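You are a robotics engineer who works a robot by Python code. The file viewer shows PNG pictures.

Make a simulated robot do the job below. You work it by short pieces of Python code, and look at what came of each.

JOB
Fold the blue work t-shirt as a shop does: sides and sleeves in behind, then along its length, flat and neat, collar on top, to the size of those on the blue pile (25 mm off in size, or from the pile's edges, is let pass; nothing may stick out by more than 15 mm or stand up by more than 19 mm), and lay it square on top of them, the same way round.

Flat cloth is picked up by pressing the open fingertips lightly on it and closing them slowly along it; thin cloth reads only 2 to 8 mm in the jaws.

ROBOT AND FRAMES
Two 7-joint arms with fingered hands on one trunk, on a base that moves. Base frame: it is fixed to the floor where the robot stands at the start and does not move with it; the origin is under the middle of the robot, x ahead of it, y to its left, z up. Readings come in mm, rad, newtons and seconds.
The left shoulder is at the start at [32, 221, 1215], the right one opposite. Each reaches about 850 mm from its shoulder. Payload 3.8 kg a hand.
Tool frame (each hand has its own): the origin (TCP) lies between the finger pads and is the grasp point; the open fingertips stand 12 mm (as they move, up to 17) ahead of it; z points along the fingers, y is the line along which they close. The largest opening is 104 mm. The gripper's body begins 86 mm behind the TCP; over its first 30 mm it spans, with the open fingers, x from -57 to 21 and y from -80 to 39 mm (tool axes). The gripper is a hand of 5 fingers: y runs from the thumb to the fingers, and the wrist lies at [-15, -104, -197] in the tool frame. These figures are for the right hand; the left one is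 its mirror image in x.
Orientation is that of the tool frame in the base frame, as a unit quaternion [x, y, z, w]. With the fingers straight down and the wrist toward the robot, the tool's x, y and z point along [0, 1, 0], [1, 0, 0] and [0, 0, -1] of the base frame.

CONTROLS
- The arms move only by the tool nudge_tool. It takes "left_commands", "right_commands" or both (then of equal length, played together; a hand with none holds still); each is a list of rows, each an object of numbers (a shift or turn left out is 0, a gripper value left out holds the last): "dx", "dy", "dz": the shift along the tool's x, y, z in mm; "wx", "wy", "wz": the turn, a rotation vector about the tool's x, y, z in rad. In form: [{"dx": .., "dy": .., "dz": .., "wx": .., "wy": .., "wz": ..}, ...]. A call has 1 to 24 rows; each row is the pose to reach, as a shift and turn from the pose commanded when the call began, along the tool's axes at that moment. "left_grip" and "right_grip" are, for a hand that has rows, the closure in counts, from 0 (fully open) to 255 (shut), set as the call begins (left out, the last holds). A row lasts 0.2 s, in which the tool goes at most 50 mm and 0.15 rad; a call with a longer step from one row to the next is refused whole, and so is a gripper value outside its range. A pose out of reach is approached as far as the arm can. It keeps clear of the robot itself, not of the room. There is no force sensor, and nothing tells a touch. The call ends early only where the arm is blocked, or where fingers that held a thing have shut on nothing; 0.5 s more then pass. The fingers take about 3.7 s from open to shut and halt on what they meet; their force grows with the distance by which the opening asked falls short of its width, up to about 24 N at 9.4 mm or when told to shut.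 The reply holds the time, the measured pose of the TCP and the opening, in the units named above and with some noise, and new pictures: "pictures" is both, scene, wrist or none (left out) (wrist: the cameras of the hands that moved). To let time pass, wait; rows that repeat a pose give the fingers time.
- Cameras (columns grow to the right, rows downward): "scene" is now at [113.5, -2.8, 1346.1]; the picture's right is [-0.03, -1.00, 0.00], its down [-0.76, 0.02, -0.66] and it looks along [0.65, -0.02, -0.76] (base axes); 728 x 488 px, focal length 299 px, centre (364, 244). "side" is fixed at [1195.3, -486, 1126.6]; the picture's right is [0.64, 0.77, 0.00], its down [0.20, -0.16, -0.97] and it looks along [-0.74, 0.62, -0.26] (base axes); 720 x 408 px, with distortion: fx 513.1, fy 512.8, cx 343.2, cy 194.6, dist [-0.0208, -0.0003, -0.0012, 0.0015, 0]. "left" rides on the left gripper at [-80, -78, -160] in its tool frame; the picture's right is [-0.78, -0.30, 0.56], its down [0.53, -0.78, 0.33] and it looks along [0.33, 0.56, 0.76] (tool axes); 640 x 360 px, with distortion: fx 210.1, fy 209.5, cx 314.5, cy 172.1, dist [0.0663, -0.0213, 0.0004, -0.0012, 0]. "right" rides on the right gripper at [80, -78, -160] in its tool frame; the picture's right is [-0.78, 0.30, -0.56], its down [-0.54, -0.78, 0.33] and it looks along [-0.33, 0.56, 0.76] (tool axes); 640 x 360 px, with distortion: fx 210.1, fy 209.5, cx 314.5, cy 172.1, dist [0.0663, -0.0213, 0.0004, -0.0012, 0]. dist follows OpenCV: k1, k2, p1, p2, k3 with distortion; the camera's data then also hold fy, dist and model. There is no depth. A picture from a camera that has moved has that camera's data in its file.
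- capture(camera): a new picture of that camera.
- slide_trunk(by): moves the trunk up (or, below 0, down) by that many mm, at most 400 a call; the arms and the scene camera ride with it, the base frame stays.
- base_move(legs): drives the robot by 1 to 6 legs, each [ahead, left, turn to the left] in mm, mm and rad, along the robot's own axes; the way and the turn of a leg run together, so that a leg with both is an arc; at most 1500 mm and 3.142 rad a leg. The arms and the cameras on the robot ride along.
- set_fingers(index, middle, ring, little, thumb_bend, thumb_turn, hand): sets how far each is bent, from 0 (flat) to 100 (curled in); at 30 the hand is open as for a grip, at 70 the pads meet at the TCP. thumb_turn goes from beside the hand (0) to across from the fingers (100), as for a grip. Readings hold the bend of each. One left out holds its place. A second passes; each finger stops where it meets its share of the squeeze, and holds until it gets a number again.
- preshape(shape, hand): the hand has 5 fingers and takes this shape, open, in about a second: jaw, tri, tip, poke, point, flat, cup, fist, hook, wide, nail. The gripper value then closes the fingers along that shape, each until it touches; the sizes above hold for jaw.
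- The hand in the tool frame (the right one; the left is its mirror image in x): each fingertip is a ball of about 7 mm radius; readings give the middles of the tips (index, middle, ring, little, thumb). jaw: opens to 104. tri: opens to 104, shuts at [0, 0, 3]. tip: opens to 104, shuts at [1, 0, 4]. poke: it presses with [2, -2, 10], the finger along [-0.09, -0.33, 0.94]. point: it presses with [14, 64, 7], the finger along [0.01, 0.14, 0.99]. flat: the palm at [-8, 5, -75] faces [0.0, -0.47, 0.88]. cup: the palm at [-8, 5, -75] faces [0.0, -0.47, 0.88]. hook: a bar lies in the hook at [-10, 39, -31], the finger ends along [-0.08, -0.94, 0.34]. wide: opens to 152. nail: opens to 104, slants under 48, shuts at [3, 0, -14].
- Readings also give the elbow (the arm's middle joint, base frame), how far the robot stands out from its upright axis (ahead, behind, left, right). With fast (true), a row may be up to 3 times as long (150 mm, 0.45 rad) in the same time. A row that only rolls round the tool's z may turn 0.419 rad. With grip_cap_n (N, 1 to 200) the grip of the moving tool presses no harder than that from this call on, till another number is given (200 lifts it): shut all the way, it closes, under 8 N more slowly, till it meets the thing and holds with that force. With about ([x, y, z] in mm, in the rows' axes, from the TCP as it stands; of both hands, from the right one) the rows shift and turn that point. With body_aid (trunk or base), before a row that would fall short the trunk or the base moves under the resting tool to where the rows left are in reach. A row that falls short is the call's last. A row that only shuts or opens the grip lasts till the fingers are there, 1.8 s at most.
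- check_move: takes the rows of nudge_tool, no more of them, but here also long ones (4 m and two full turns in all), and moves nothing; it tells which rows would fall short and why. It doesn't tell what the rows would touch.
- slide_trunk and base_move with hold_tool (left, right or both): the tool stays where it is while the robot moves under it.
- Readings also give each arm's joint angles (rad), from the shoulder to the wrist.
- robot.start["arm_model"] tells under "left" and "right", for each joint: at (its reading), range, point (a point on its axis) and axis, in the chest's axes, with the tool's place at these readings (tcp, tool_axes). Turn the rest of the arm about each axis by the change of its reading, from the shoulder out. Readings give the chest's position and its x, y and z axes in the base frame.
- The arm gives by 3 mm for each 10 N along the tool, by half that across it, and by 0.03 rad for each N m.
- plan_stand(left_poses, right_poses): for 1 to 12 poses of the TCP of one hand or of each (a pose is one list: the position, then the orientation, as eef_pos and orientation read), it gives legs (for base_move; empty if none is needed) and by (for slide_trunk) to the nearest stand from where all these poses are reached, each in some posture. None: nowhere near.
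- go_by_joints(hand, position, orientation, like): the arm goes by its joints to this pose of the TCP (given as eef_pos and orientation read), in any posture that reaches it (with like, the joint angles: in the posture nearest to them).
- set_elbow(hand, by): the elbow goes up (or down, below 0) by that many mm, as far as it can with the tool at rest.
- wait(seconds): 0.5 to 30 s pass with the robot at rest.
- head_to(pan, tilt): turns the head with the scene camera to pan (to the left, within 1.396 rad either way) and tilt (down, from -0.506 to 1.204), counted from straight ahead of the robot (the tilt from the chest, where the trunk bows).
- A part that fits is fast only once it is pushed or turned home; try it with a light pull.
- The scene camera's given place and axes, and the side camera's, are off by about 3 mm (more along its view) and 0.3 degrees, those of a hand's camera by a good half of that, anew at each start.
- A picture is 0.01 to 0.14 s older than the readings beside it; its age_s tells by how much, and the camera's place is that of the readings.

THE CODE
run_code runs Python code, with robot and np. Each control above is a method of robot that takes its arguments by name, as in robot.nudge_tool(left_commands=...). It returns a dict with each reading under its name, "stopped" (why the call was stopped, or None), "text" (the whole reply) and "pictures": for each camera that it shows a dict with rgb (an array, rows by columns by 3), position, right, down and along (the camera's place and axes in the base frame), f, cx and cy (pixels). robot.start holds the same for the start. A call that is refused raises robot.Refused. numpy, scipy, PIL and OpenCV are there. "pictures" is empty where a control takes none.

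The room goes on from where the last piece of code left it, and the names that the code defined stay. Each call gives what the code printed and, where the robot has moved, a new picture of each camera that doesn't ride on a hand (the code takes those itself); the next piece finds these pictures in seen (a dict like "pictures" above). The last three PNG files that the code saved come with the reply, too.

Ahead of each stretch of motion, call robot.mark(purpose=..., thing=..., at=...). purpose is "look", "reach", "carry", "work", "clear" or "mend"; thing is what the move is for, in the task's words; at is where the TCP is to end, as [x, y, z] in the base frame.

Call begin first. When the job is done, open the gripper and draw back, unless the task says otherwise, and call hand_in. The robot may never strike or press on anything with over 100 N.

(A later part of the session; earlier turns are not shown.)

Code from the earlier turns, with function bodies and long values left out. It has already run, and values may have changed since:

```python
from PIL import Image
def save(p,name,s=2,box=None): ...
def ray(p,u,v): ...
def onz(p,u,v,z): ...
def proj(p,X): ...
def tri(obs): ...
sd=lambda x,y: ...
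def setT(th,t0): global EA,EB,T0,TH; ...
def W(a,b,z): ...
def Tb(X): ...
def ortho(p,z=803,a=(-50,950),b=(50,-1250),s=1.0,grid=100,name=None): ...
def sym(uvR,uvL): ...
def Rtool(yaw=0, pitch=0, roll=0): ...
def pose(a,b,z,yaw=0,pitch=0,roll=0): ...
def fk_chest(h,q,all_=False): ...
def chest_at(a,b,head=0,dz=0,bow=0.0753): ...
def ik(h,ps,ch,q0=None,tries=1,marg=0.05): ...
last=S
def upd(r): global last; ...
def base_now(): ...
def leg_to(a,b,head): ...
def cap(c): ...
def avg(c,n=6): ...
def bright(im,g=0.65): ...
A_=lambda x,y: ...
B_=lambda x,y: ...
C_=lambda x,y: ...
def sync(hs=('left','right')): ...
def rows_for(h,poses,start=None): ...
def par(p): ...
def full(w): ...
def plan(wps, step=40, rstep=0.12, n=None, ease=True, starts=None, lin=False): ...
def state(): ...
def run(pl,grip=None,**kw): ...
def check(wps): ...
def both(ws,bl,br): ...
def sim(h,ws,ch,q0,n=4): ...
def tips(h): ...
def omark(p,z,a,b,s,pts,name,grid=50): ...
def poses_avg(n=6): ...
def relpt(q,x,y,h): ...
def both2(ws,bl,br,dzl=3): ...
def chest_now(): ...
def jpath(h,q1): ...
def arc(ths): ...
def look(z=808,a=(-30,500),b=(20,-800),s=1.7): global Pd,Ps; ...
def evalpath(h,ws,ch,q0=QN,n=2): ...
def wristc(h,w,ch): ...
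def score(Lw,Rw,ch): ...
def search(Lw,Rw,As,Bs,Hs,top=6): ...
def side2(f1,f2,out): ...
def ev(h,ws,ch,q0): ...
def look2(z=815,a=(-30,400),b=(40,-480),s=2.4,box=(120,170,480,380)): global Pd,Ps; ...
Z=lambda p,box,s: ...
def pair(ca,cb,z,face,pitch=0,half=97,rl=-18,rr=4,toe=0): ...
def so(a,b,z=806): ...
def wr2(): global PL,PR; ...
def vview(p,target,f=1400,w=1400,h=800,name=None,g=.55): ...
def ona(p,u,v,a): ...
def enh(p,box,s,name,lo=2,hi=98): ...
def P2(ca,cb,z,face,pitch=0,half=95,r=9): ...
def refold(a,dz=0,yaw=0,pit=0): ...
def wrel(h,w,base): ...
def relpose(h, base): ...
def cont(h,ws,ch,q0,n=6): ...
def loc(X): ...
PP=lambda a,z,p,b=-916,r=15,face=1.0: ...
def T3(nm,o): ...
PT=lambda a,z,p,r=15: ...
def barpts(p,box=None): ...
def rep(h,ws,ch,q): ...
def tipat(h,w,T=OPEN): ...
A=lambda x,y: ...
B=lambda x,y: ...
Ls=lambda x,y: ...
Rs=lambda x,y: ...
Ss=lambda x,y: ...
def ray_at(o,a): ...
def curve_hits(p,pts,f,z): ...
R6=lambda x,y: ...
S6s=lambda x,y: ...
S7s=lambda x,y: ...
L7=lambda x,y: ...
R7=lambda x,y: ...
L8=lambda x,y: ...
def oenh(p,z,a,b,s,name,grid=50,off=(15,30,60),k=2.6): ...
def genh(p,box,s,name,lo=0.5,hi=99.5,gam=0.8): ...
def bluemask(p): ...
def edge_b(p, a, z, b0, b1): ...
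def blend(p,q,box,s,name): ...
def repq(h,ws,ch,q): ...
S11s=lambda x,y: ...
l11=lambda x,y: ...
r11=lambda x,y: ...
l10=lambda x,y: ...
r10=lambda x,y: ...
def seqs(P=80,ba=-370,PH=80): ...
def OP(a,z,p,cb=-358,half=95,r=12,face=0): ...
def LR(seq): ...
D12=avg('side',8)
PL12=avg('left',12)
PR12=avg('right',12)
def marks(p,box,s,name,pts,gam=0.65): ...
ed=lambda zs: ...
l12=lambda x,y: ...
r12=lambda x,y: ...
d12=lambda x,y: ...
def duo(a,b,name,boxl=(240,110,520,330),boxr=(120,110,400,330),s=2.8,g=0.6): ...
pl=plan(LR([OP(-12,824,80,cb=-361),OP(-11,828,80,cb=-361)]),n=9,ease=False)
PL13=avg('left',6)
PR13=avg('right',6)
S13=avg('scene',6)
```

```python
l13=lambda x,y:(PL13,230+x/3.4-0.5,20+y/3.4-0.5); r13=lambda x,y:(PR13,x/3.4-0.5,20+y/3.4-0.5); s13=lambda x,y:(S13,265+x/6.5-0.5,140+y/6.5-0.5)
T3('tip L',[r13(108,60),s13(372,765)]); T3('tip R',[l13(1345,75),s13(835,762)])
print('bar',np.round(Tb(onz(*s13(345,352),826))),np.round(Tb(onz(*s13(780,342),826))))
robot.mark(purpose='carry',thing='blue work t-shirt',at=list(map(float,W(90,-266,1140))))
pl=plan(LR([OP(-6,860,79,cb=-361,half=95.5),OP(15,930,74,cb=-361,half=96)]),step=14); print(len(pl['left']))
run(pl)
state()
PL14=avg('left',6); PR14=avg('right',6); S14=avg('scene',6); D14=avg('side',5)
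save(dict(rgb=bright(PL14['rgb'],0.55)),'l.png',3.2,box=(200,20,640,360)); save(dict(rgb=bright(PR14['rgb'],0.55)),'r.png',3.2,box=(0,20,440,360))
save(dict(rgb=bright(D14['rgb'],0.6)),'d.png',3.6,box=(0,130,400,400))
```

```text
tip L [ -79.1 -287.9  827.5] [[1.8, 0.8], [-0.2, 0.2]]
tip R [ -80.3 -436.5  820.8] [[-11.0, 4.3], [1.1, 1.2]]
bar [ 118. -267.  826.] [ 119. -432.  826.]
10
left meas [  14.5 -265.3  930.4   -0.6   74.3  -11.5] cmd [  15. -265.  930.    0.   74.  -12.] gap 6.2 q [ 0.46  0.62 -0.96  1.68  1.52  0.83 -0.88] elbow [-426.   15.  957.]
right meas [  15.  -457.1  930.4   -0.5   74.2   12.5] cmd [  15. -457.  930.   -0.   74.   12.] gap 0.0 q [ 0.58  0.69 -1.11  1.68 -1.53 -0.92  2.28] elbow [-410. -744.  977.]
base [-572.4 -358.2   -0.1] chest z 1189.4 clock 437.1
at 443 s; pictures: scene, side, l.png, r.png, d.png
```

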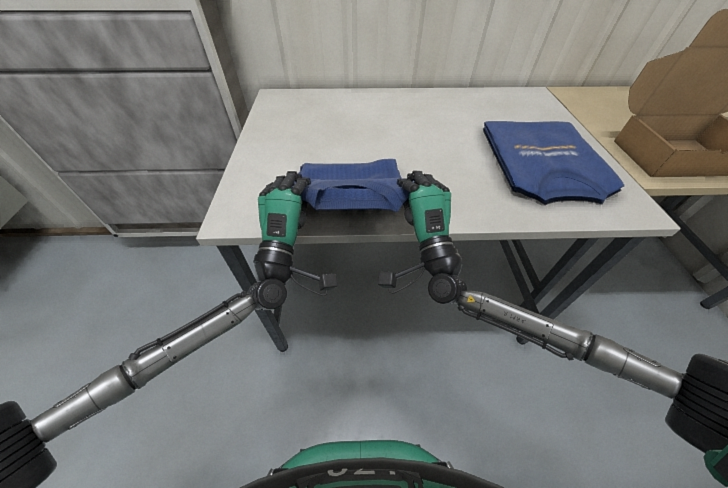

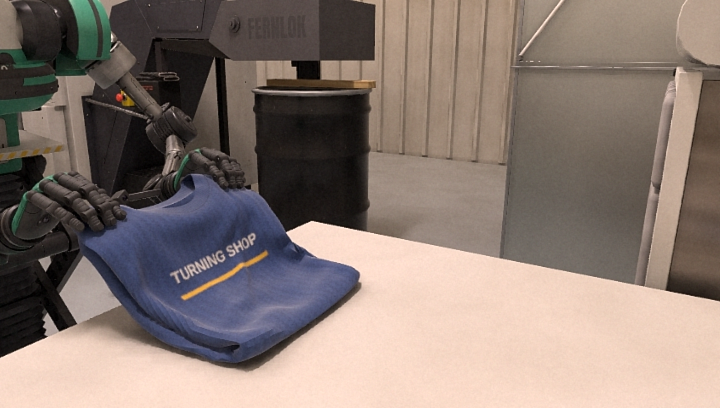

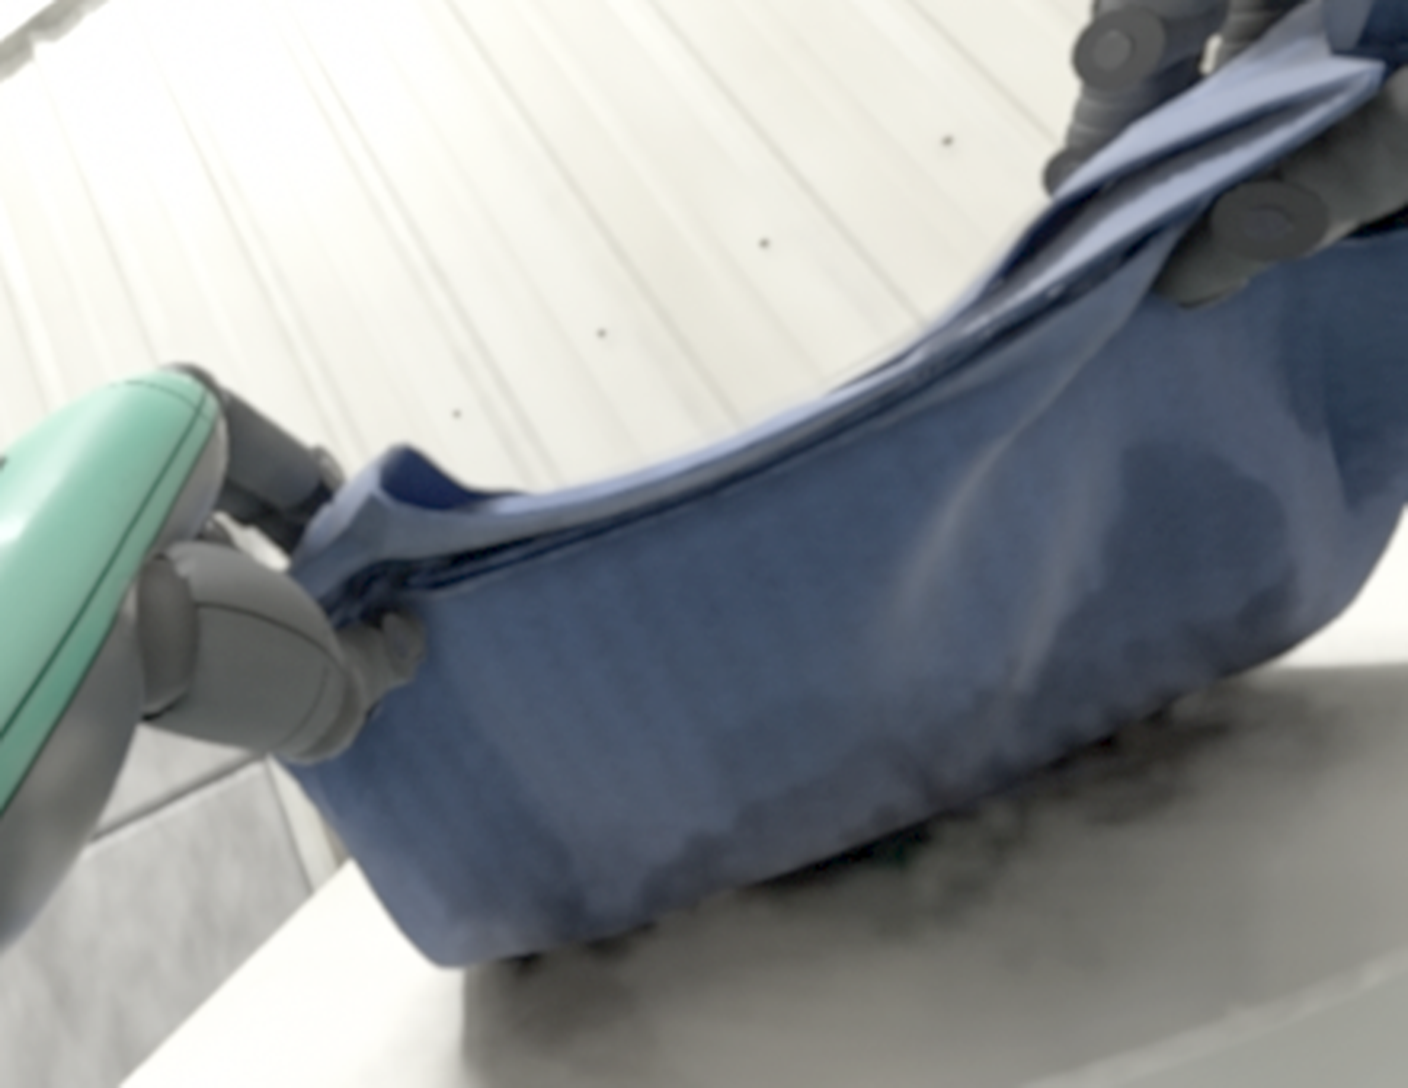

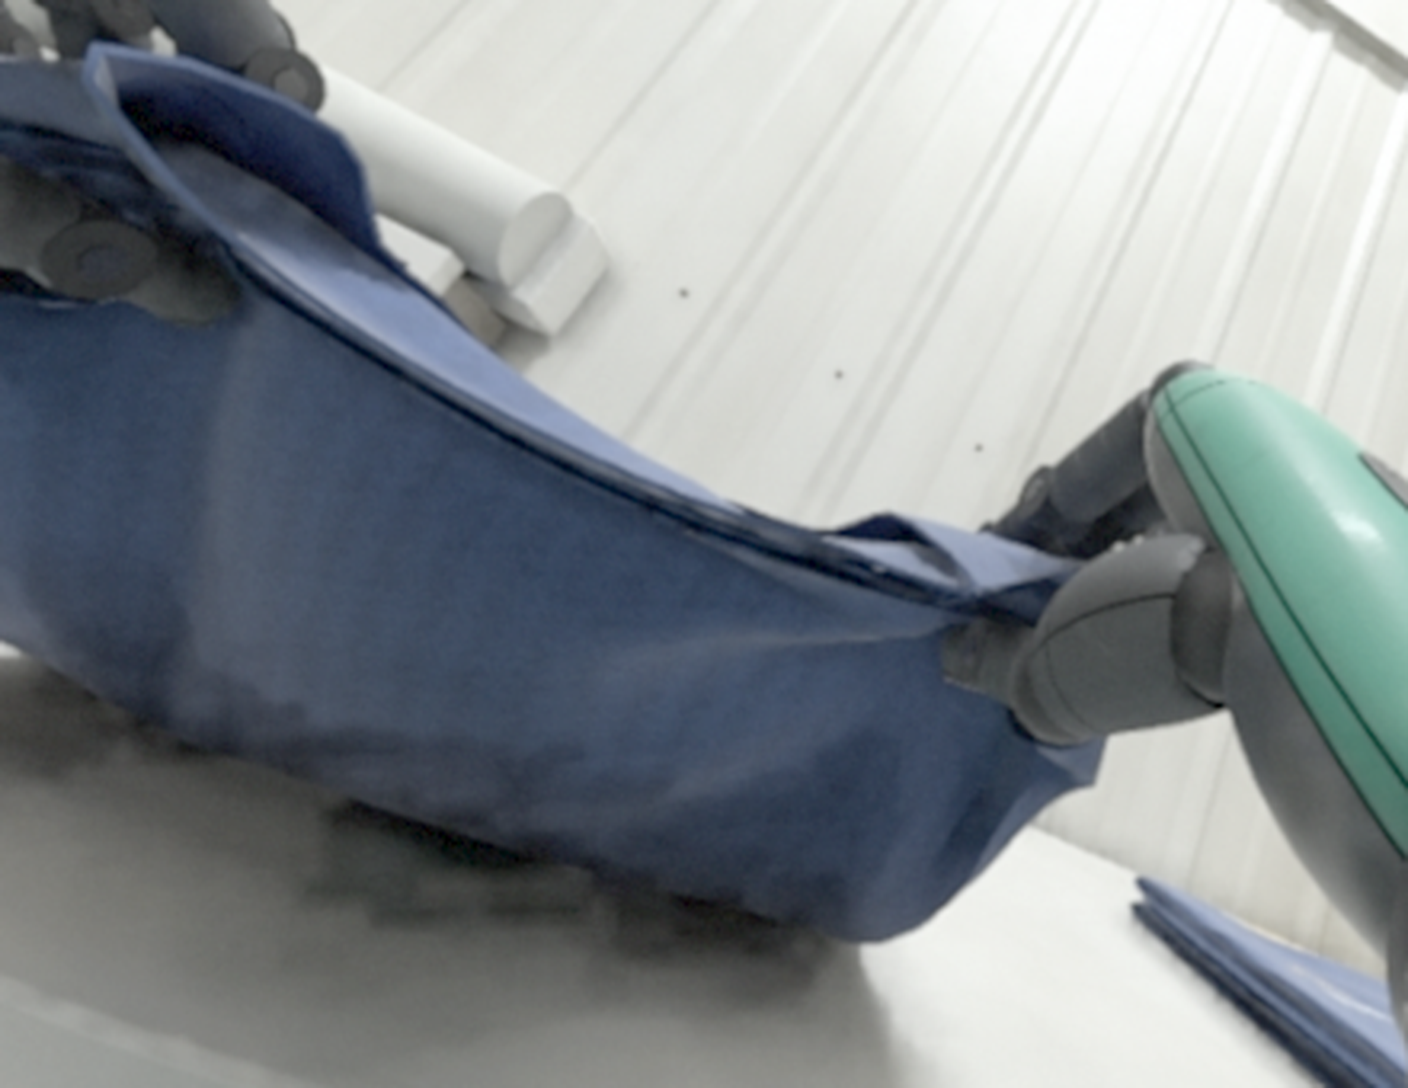

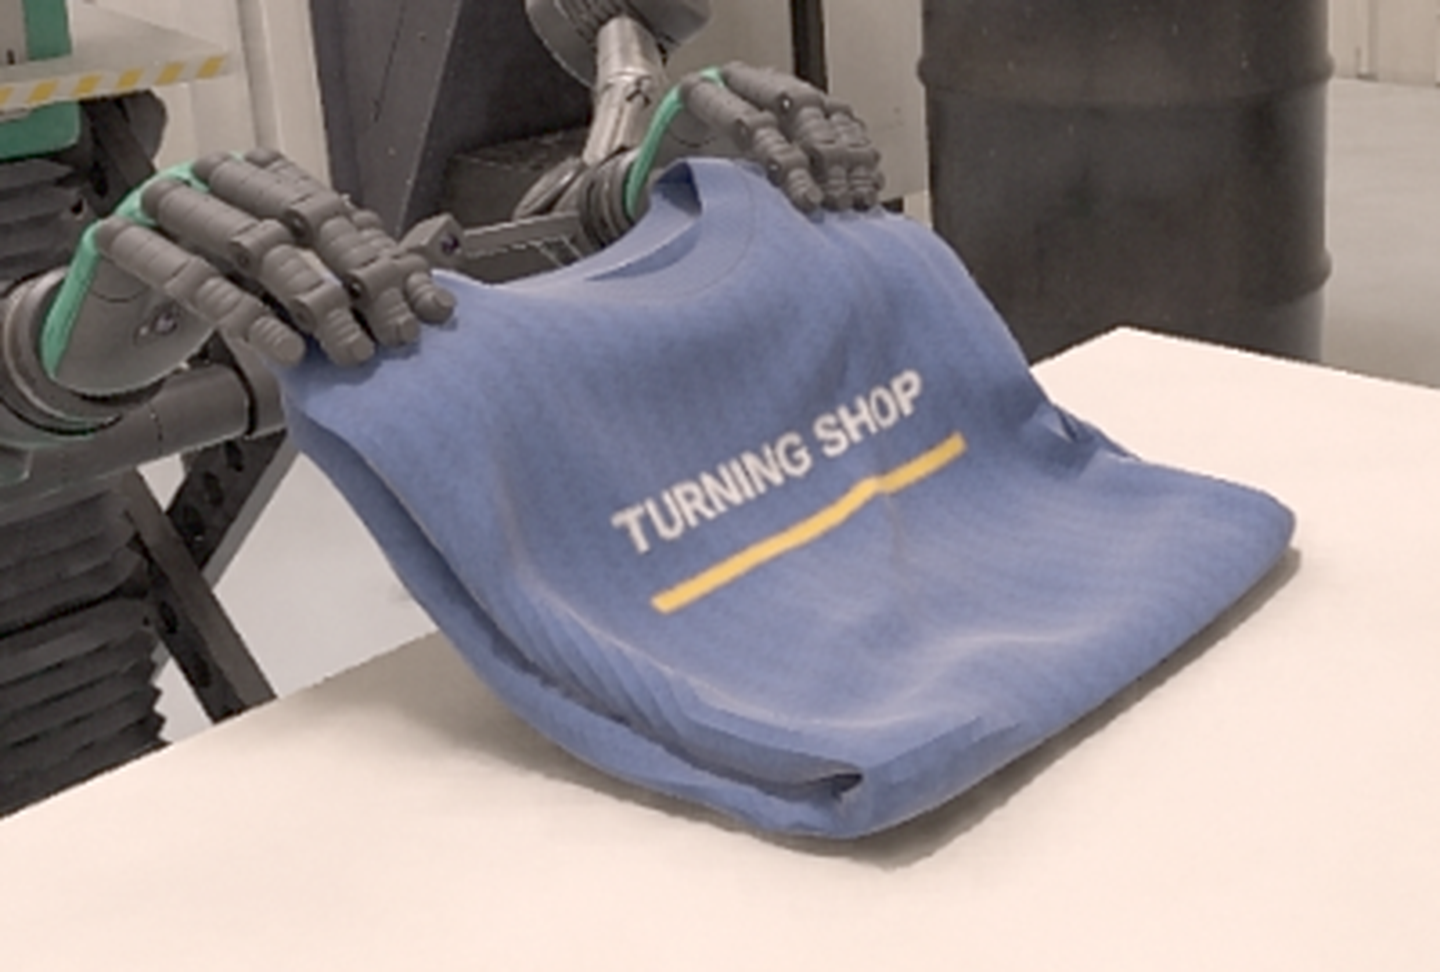

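```python
seq=[OP(85,1020,72,cb=-361,half=96),OP(165,1100,72,cb=-361,half=96),OP(195,1150,72,cb=-361,half=96)]
d=-572.5+370
check(LR(seq+[OP(410+d,1110,72,cb=-361),OP(290+d,1000,66,cb=-361),OP(150+d,862,55,cb=-361),OP(60+d,875,55,cb=-361)]))
pl=plan(LR(seq),step=18); print(len(pl['left']))
run(pl)
state()
PL14=avg('left',6); PR14=avg('right',6); S14=avg('scene',6); D14=avg('side',5)
duo(PL14,PR14,'w.png',boxl=(200,0,640,360),boxr=(0,0,440,360),s=1.8)
save(dict(rgb=bright(D14['rgb'],0.6)),'d.png',3,box=(60,0,480,400))
```

```text
every row is in reach
left fingertips at the last pose, as now bent (base frame): [[326.0, -178.0, 883.0], [322.0, -162.0, 880.0], [315.0, -147.0, 876.0], [301.0, -134.0, 881.0], [311.0, -177.0, 869.0]]
right fingertips at the last pose, as now bent (base frame): [[377.0, -346.0, 878.0], [385.0, -363.0, 876.0], [388.0, -379.0, 873.0], [386.0, -398.0, 878.0], [370.0, -357.0, 863.0]]
18
left meas [ 194.  -265.2 1150.6   -0.7   72.1  -11.4] cmd [ 195. -265. 1150.   -0.   72.  -12.] gap 4.7 q [ 1.06  0.41 -0.83  1.34  2.22  0.43 -1.39] elbow [-293.  -39. 1044.]
right meas [ 194.6 -457.6 1150.4   -0.7   72.3   12.8] cmd [ 195. -457. 1150.   -0.   72.   12.] gap 0.0 q [ 1.14  0.48 -0.97  1.34 -0.92 -0.49  1.9 ] elbow [-291. -692. 1063.]
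base [-572.4 -358.2   -0.1] chest z 1189.3 clock 446.6
at 447 s; pictures: scene, side, w.png, d.png
```

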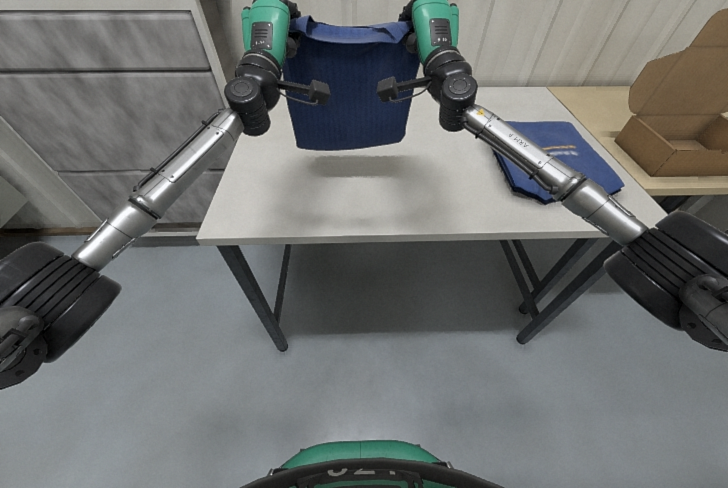

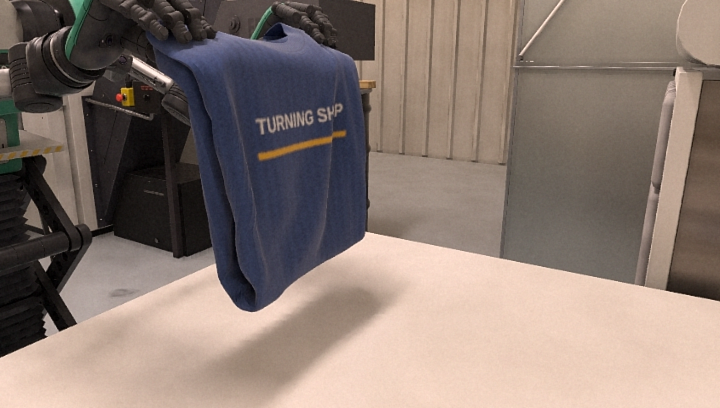

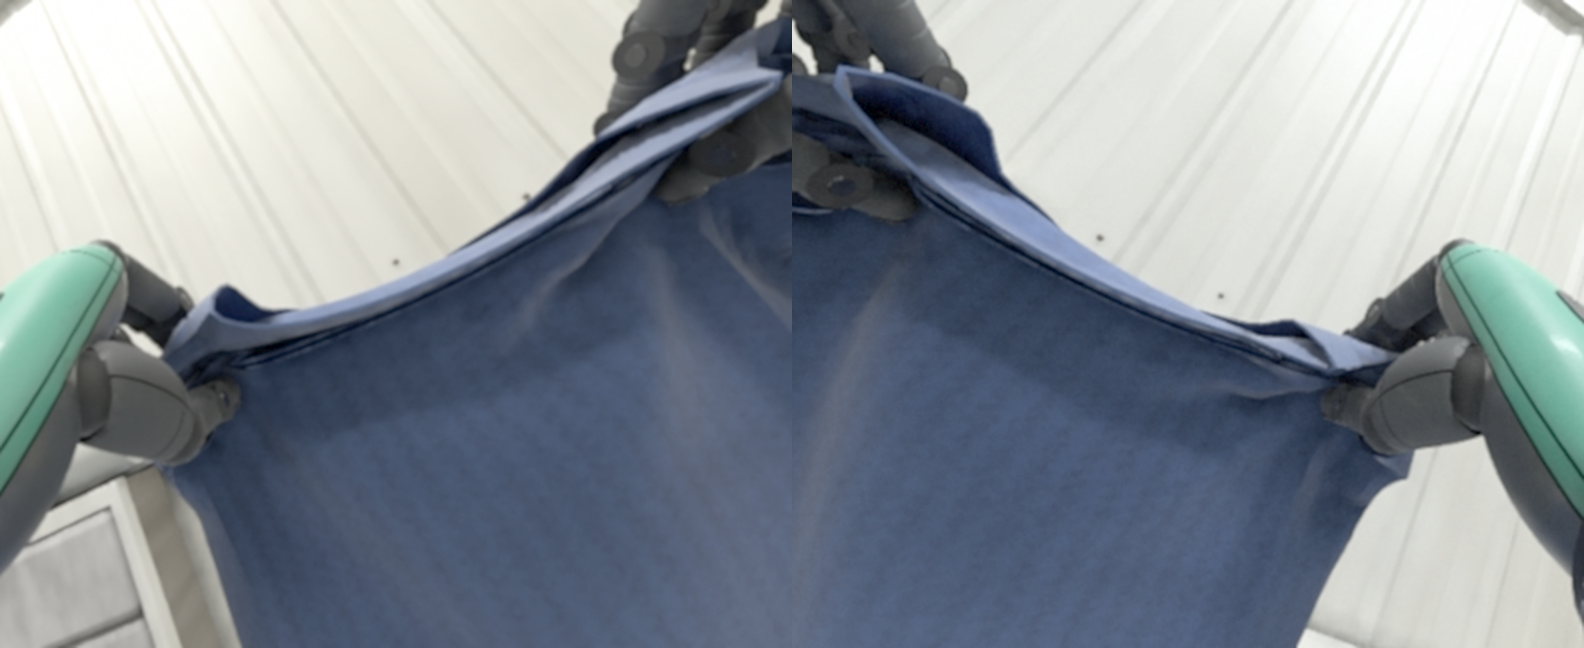

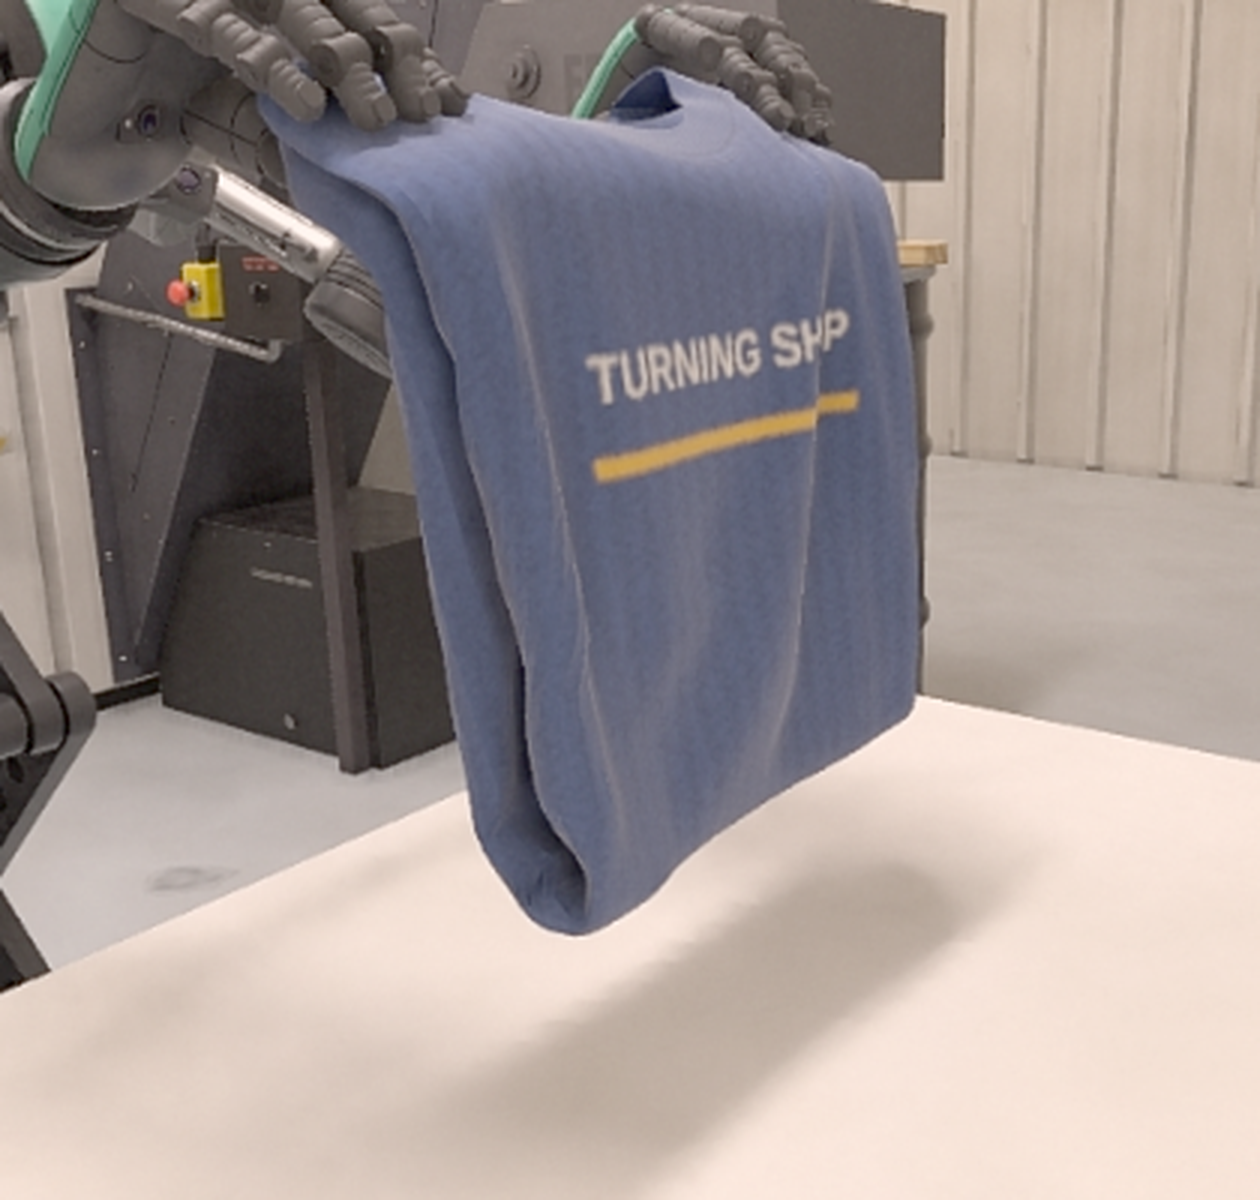

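```python
S14=avg('scene',10); D14=avg('side',8)
genh(S14,(270,0,435,165),7,'b.png',gam=0.6)
d14=lambda x,y:(D14,60+x/3-0.5,y/3-0.5)
T3('bottom R',[(S14,399.5,141.5),d14(575,933)])
T3('bottom L',[(S14,298.5,147.5),d14(912,708)])
for b in (-240,-300,-360,-420,-470):
    pass
# bottom silhouette in side cam at assumed b
for (x,y) in [(575,936),(640,905),(700,850),(800,780),(900,720)]:
    o=d14(x,y); print([np.round(Tb(ona(*o,a))).tolist() for a in (225,240,255)])
for (u,v) in [(300,149),(320,150),(350,149),(380,145),(398,142)]:
    print([np.round(Tb(ona(S14,u,v,a))).tolist() for a in (225,240,255)])
print('bar',[np.round(Tb(ona(*d14(597,468),a))).tolist() for a in (240,255,270)],[np.round(Tb(ona(*d14(857,401),a))).tolist() for a in (240,255,270)])
```

```text
bottom R [ 263.5 -479.6  875.7] [[-0.4, -0.4], [-1.1, 0.9]]
bottom L [ 245. -215.  875.] [[-0.3, -0.5], [-0.5, 0.7]]
[[-309.0, -488.0, 846.0], [-299.0, -507.0, 857.0], [-290.0, -527.0, 868.0]]
[[-297.0, -451.0, 843.0], [-288.0, -472.0, 854.0], [-279.0, -493.0, 865.0]]
[[-284.0, -413.0, 851.0], [-276.0, -435.0, 862.0], [-268.0, -458.0, 873.0]]
[[-261.0, -340.0, 857.0], [-253.0, -366.0, 868.0], [-246.0, -392.0, 879.0]]
[[-233.0, -253.0, 859.0], [-226.0, -282.0, 869.0], [-220.0, -311.0, 880.0]]
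[[-243.0, -284.0, 882.0], [-227.0, -285.0, 872.0], [-212.0, -287.0, 863.0]]
[[-258.0, -331.0, 878.0], [-243.0, -334.0, 868.0], [-228.0, -337.0, 859.0]]
[[-282.0, -404.0, 880.0], [-267.0, -408.0, 870.0], [-253.0, -413.0, 860.0]]
[[-305.0, -477.0, 890.0], [-291.0, -483.0, 880.0], [-278.0, -489.0, 871.0]]
[[-319.0, -519.0, 897.0], [-306.0, -526.0, 888.0], [-292.0, -533.0, 878.0]]
bar [[-292.0, -485.0, 1028.0], [-283.0, -506.0, 1032.0], [-274.0, -527.0, 1037.0]] [[-239.0, -321.0, 1031.0], [-232.0, -348.0, 1035.0], [-225.0, -376.0, 1039.0]]
at 447 s; pictures: b.png
```

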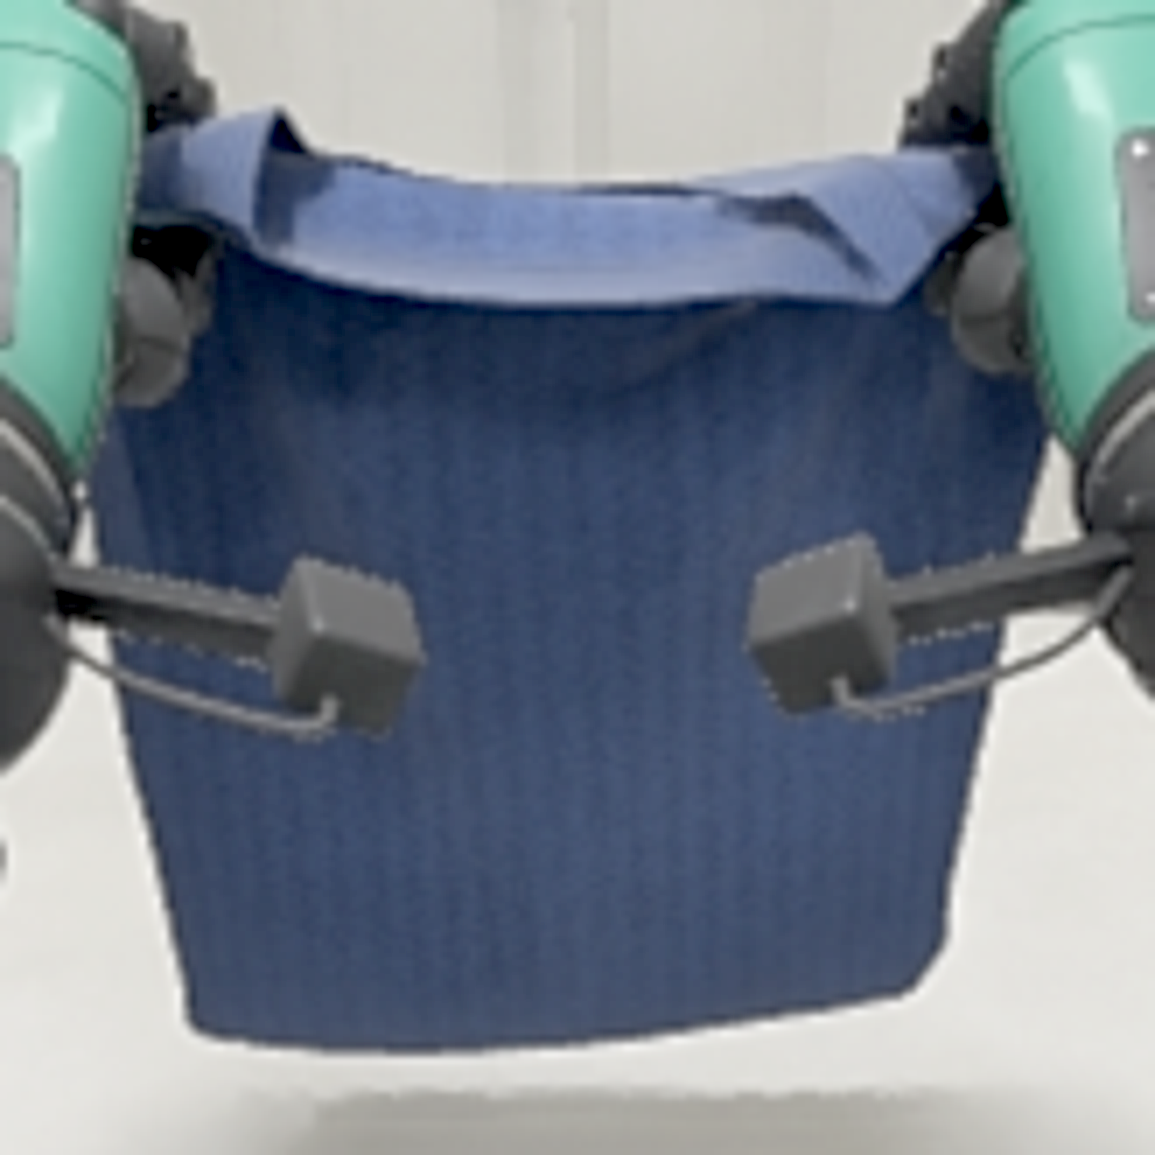

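```python
from scipy.optimize import minimize
def chain(h,exit_deg,c,H=0.0,L=290,n=29,th0=None,ground=True):
    # angles below horizontal; clamp at (0,h); horizontal pull H (in mm of own weight) at far end
    ds=L/n; B=c**3
    def f(th):
        z=h-np.cumsum(np.sin(th))*ds; x=np.cumsum(np.cos(th))*ds
        d=np.diff(np.r_[np.radians(exit_deg),th]); wgt=np.r_[2,np.ones(n-1)]
        wz=np.r_[np.ones(n-1),0.5]*ds
        pen=np.minimum(z,0) if ground else 0*z
        E=0.5*B*np.sum(wgt*d**2)/ds+np.sum(wz*z)+20*np.sum(pen**2)-H*x[-1]
        gz=wz+40*pen; G=np.cumsum(gz[::-1])[::-1]
        g=-np.cos(th)*ds*G+H*np.sin(th)*ds+B/ds*(wgt*d-np.r_[d[1:],0])
        return E,g
    if th0 is None:
        k=int(min(n,h/ds)); th0=np.r_[np.ones(k)*1.3,np.zeros(n-k)]
    r=minimize(f,th0,jac=True,method='L-BFGS-B',options=dict(maxiter=5000,ftol=1e-14,gtol=1e-7)); th=r.x
    z=h-np.cumsum(np.sin(th))*ds; x=np.cumsum(np.cos(th))*ds
    N=-np.sum(40*np.minimum(z,0)) if ground else 0
    return x,z,N,th
for c in (40,50,60,70,80):
    x,z,N,th=chain(400,8,c,ground=False); print(c,round(x[-1]),round(400-z[-1]))
c=62
for h,p in [(255,72),(235,72),(200,71),(170,70),(140,68),(110,65),(80,62),(55,59),(35,57),(15,55)]:
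    out=[]
    for mu in (0,0.25,0.6):
        H=0;th=None
        for it in range(6):
            x,z,N,th=chain(h,80-p,c,H,th0=th); H=0.5*H+0.5*mu*N if it else mu*N
        out.append((round(x[-1]),round(N)))
    print(h,p,out)
```

```text
40 20 283
50 29 280
60 40 276
70 52 272
80 68 267
255 72 [(113, 63), (117, 43), (119, 30)]
235 72 [(142, 66), (148, 51), (151, 39)]
200 71 [(173, 74), (181, 62), (187, 51)]
170 70 [(199, 94), (205, 77), (210, 63)]
140 68 [(225, 118), (229, 98), (233, 81)]
110 65 [(248, 141), (250, 121), (253, 103)]
80 62 [(265, 164), (267, 146), (268, 127)]
55 59 [(277, 187), (277, 170), (278, 153)]
35 57 [(283, 211), (284, 197), (284, 182)]
15 55 [(288, 262), (288, 251), (288, 238)]
at 447 s; pictures: none, as the robot has not moved
```

```python
robot.mark(purpose='carry',thing='blue work t-shirt',at=list(map(float,W(158,-808,862))))
lg=leg_to(-388,-876,-3.0); print(lg)
r=upd(robot.base_move(legs=[lg])); print(last['stopped'])
sync(); state()
S15=avg('scene',10); PL15=avg('left',4); PR15=avg('right',4)
genh(S15,(255,0,475,260),4.5,'b.png',gam=0.6)
duo(PL15,PR15,'w.png',boxl=(200,0,640,360),boxr=(0,0,440,360),s=1.8)
```

```text
[198.20090145385552, -512.7859391958102, -0.05120061220085059]
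None
left meas [ 376.7 -818.7 1150.9   -3.3   72.2  -11.9] cmd [ 376.7 -818.7 1150.9   -3.3   72.2  -11.9] gap 4.7 q [ 1.06  0.41 -0.83  1.34  2.22  0.43 -1.39] elbow [ -97. -568. 1044.]
right meas [  366.7 -1011.   1151.5    -3.6    72.5    12.5] cmd [  366.7 -1011.   1151.5    -3.6    72.5    12.5] gap 0.0 q [ 1.14  0.48 -0.97  1.33 -0.93 -0.49  1.9 ] elbow [ -131. -1219.  1063.]
base [-389.2 -868.7   -3.3] chest z 1189.1 clock 450.6
at 452 s; pictures: scene, side, b.png, w.png
```

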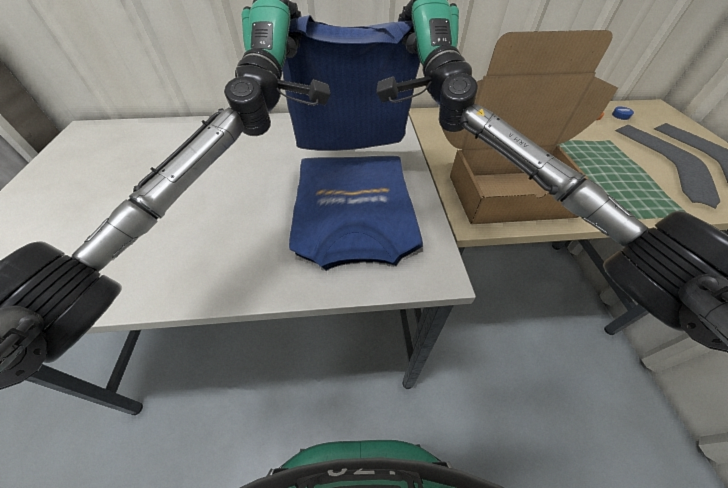

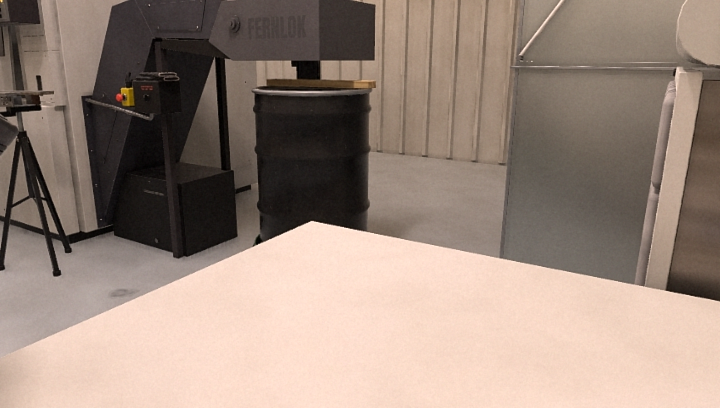

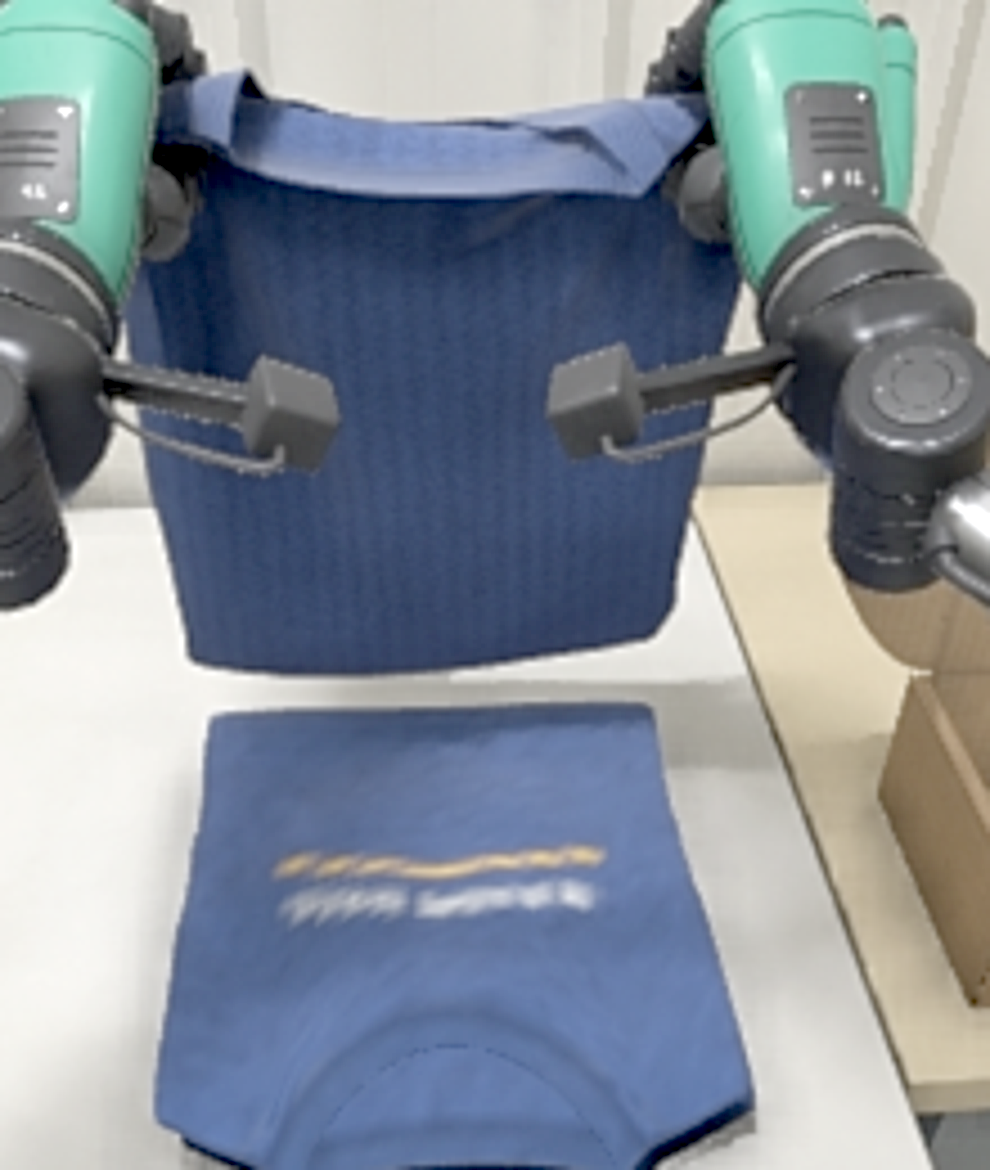

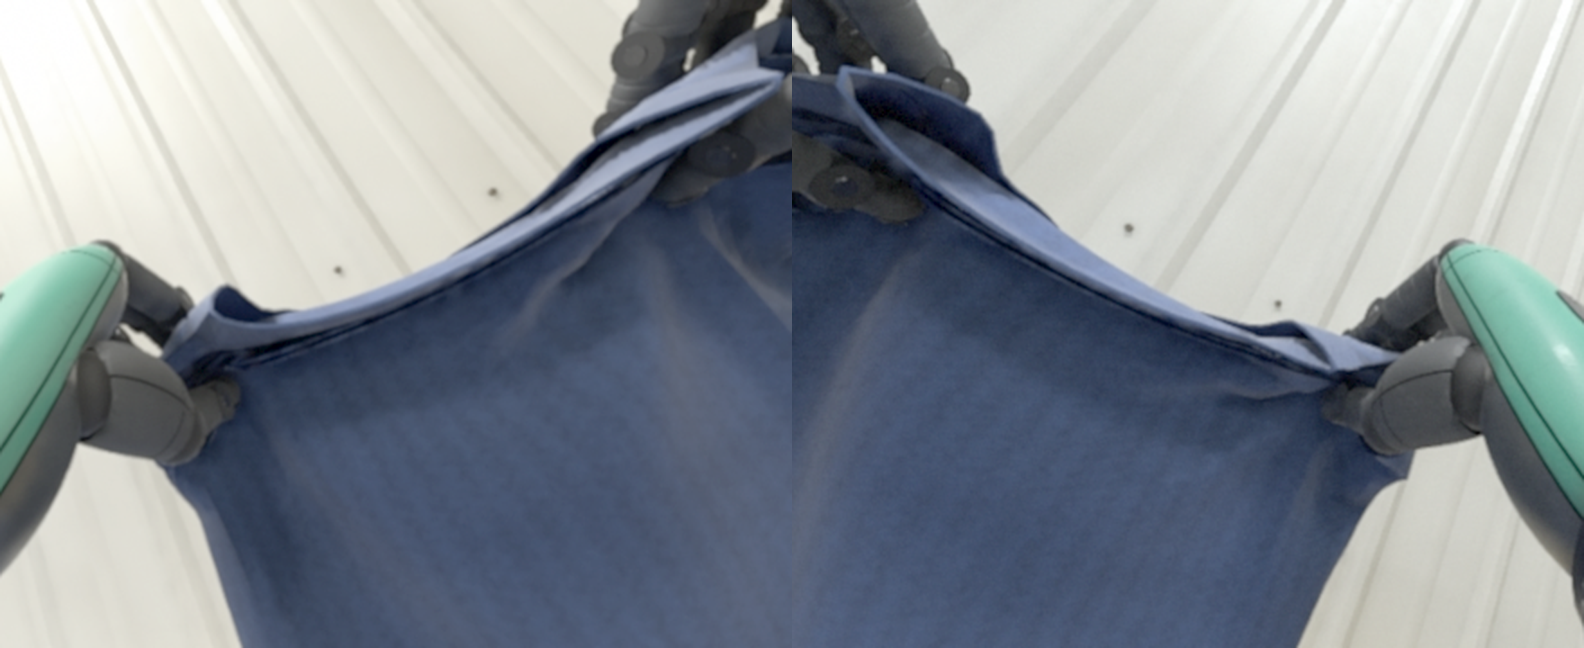

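```python
s15=lambda x,y:(S15,255+x/4.5-0.5,y/4.5-0.5)
for nm,xy,z in [('far L',(210,716),828.7),('far R',(652,706),836),('far mid',(430,708),833),('sh L',(156,1122),826.6),('sh R',(751,1102),829),('bar L',(275,868),834),('bar R',(604,856),833.5)]:
    print(nm,np.round(Tb(onz(*s15(*xy),z)),1))
for nm,xy in [('hang L',(190,660)),('hang mid',(400,674)),('hang R',(652,637))]:
    print(nm,[np.round(Tb(onz(*s15(*xy),z))).tolist() for z in (868,875)])
FACE=-3.0
def LP(a,z,p,half=96,r=12,db=0):
    cb=-904-(a-153)*np.tan(np.radians(-FACE))+db
    f=np.radians(FACE)
    return ((a-half*np.sin(f),cb+half*np.cos(f),z,FACE,p,-r),(a+half*np.sin(f),cb-half*np.cos(f),z,FACE,p,r))
lay=[LP(379,1130,72),LP(378,1104,72),LP(335,1090,72),LP(303,1073,72),LP(270,1043,71),LP(244,1016,70),LP(218,988,68),LP(196,958,65),LP(179,928,62),LP(167,903,59),LP(160,883,57),LP(154,862,55),LP(150,872,55),LP(65,875,55)]
print(np.round(lay[0],1),np.round(lay[-3],1))
check(LR(lay))
```

```text
far L [ 447.2 -773.3  828.7]
far R [  423.7 -1041.6   836. ]
far mid [ 437.6 -907.3  833. ]
sh L [ 132.1 -761.2  826.6]
sh R [  117.6 -1037.7   829. ]
bar L [ 296.8 -815.1  834. ]
bar R [ 291.8 -993.2  833.5]
hang L [[446.0, -768.0, 868.0], [435.0, -770.0, 875.0]]
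hang mid [[421.0, -890.0, 868.0], [411.0, -890.0, 875.0]]
hang R [[447.0, -1042.0, 868.0], [436.0, -1040.0, 875.0]]
[[  384.   -820.   1130.     -3.     72.    -12. ]
 [  374.  -1011.7  1130.     -3.     72.     12. ]] [[ 159.  -808.2  862.    -3.    55.   -12. ]
 [ 149.  -999.9  862.    -3.    55.    12. ]]
every row is in reach
left fingertips at the last pose, as now bent (base frame): [[695.0, -624.0, 883.0], [691.0, -609.0, 880.0], [685.0, -593.0, 877.0], [673.0, -579.0, 882.0], [680.0, -623.0, 870.0]]
right fingertips at the last pose, as now bent (base frame): [[737.0, -798.0, 878.0], [745.0, -815.0, 876.0], [746.0, -831.0, 873.0], [743.0, -850.0, 878.0], [729.0, -808.0, 863.0]]
at 452 s; pictures: scene, side
```

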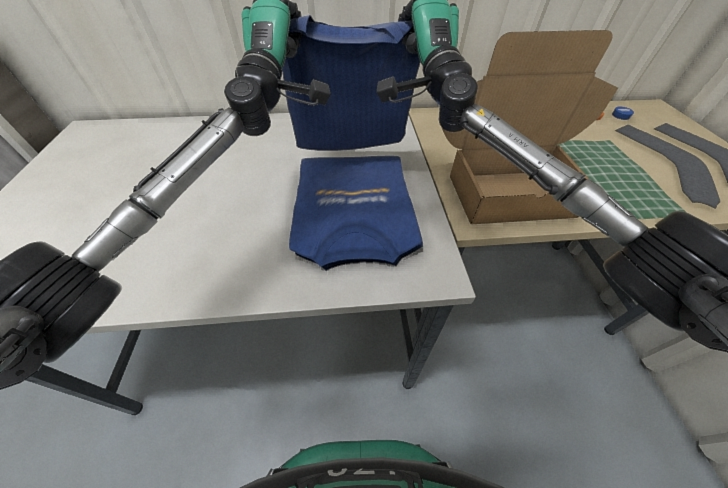

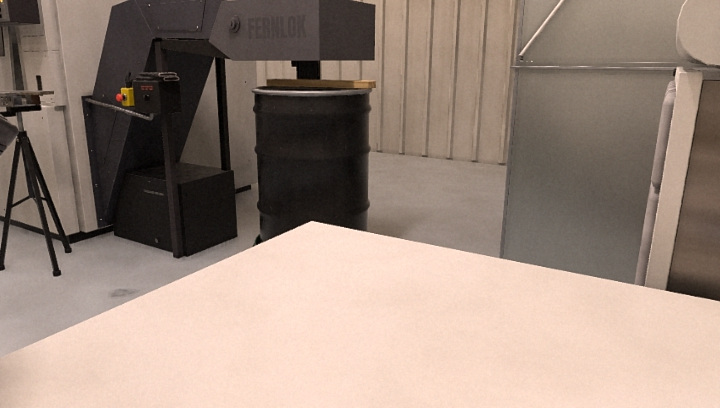

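```python
pl=plan(LR([LP(380,1132,72),LP(381,1108,72),LP(360,1096,72),LP(335,1087,72)]),step=9); print(len(pl['left']))
run(pl)
state()
S16=avg('scene',8)
genh(S16,(255,20,475,280),4.5,'b.png',gam=0.6)
```

```text
13
left meas [ 340.9 -820.  1086.9   -3.6   72.   -11.8] cmd [ 340.  -817.7 1087.    -3.    72.   -12. ] gap 4.7 q [ 0.87  0.44 -0.8   1.46  2.01  0.48 -1.26] elbow [-130. -557. 1004.]
right meas [  330.2 -1010.2  1087.     -3.9    71.9    12.7] cmd [  330.  -1009.4  1087.     -3.     72.     12. ] gap 0.0 q [ 0.97  0.54 -0.96  1.46 -1.08 -0.56  1.99] elbow [ -162. -1233.  1029.]
base [-389.1 -869.1   -3.3] chest z 1189.5 clock 455.5
at 460 s; pictures: scene, side, b.png
```

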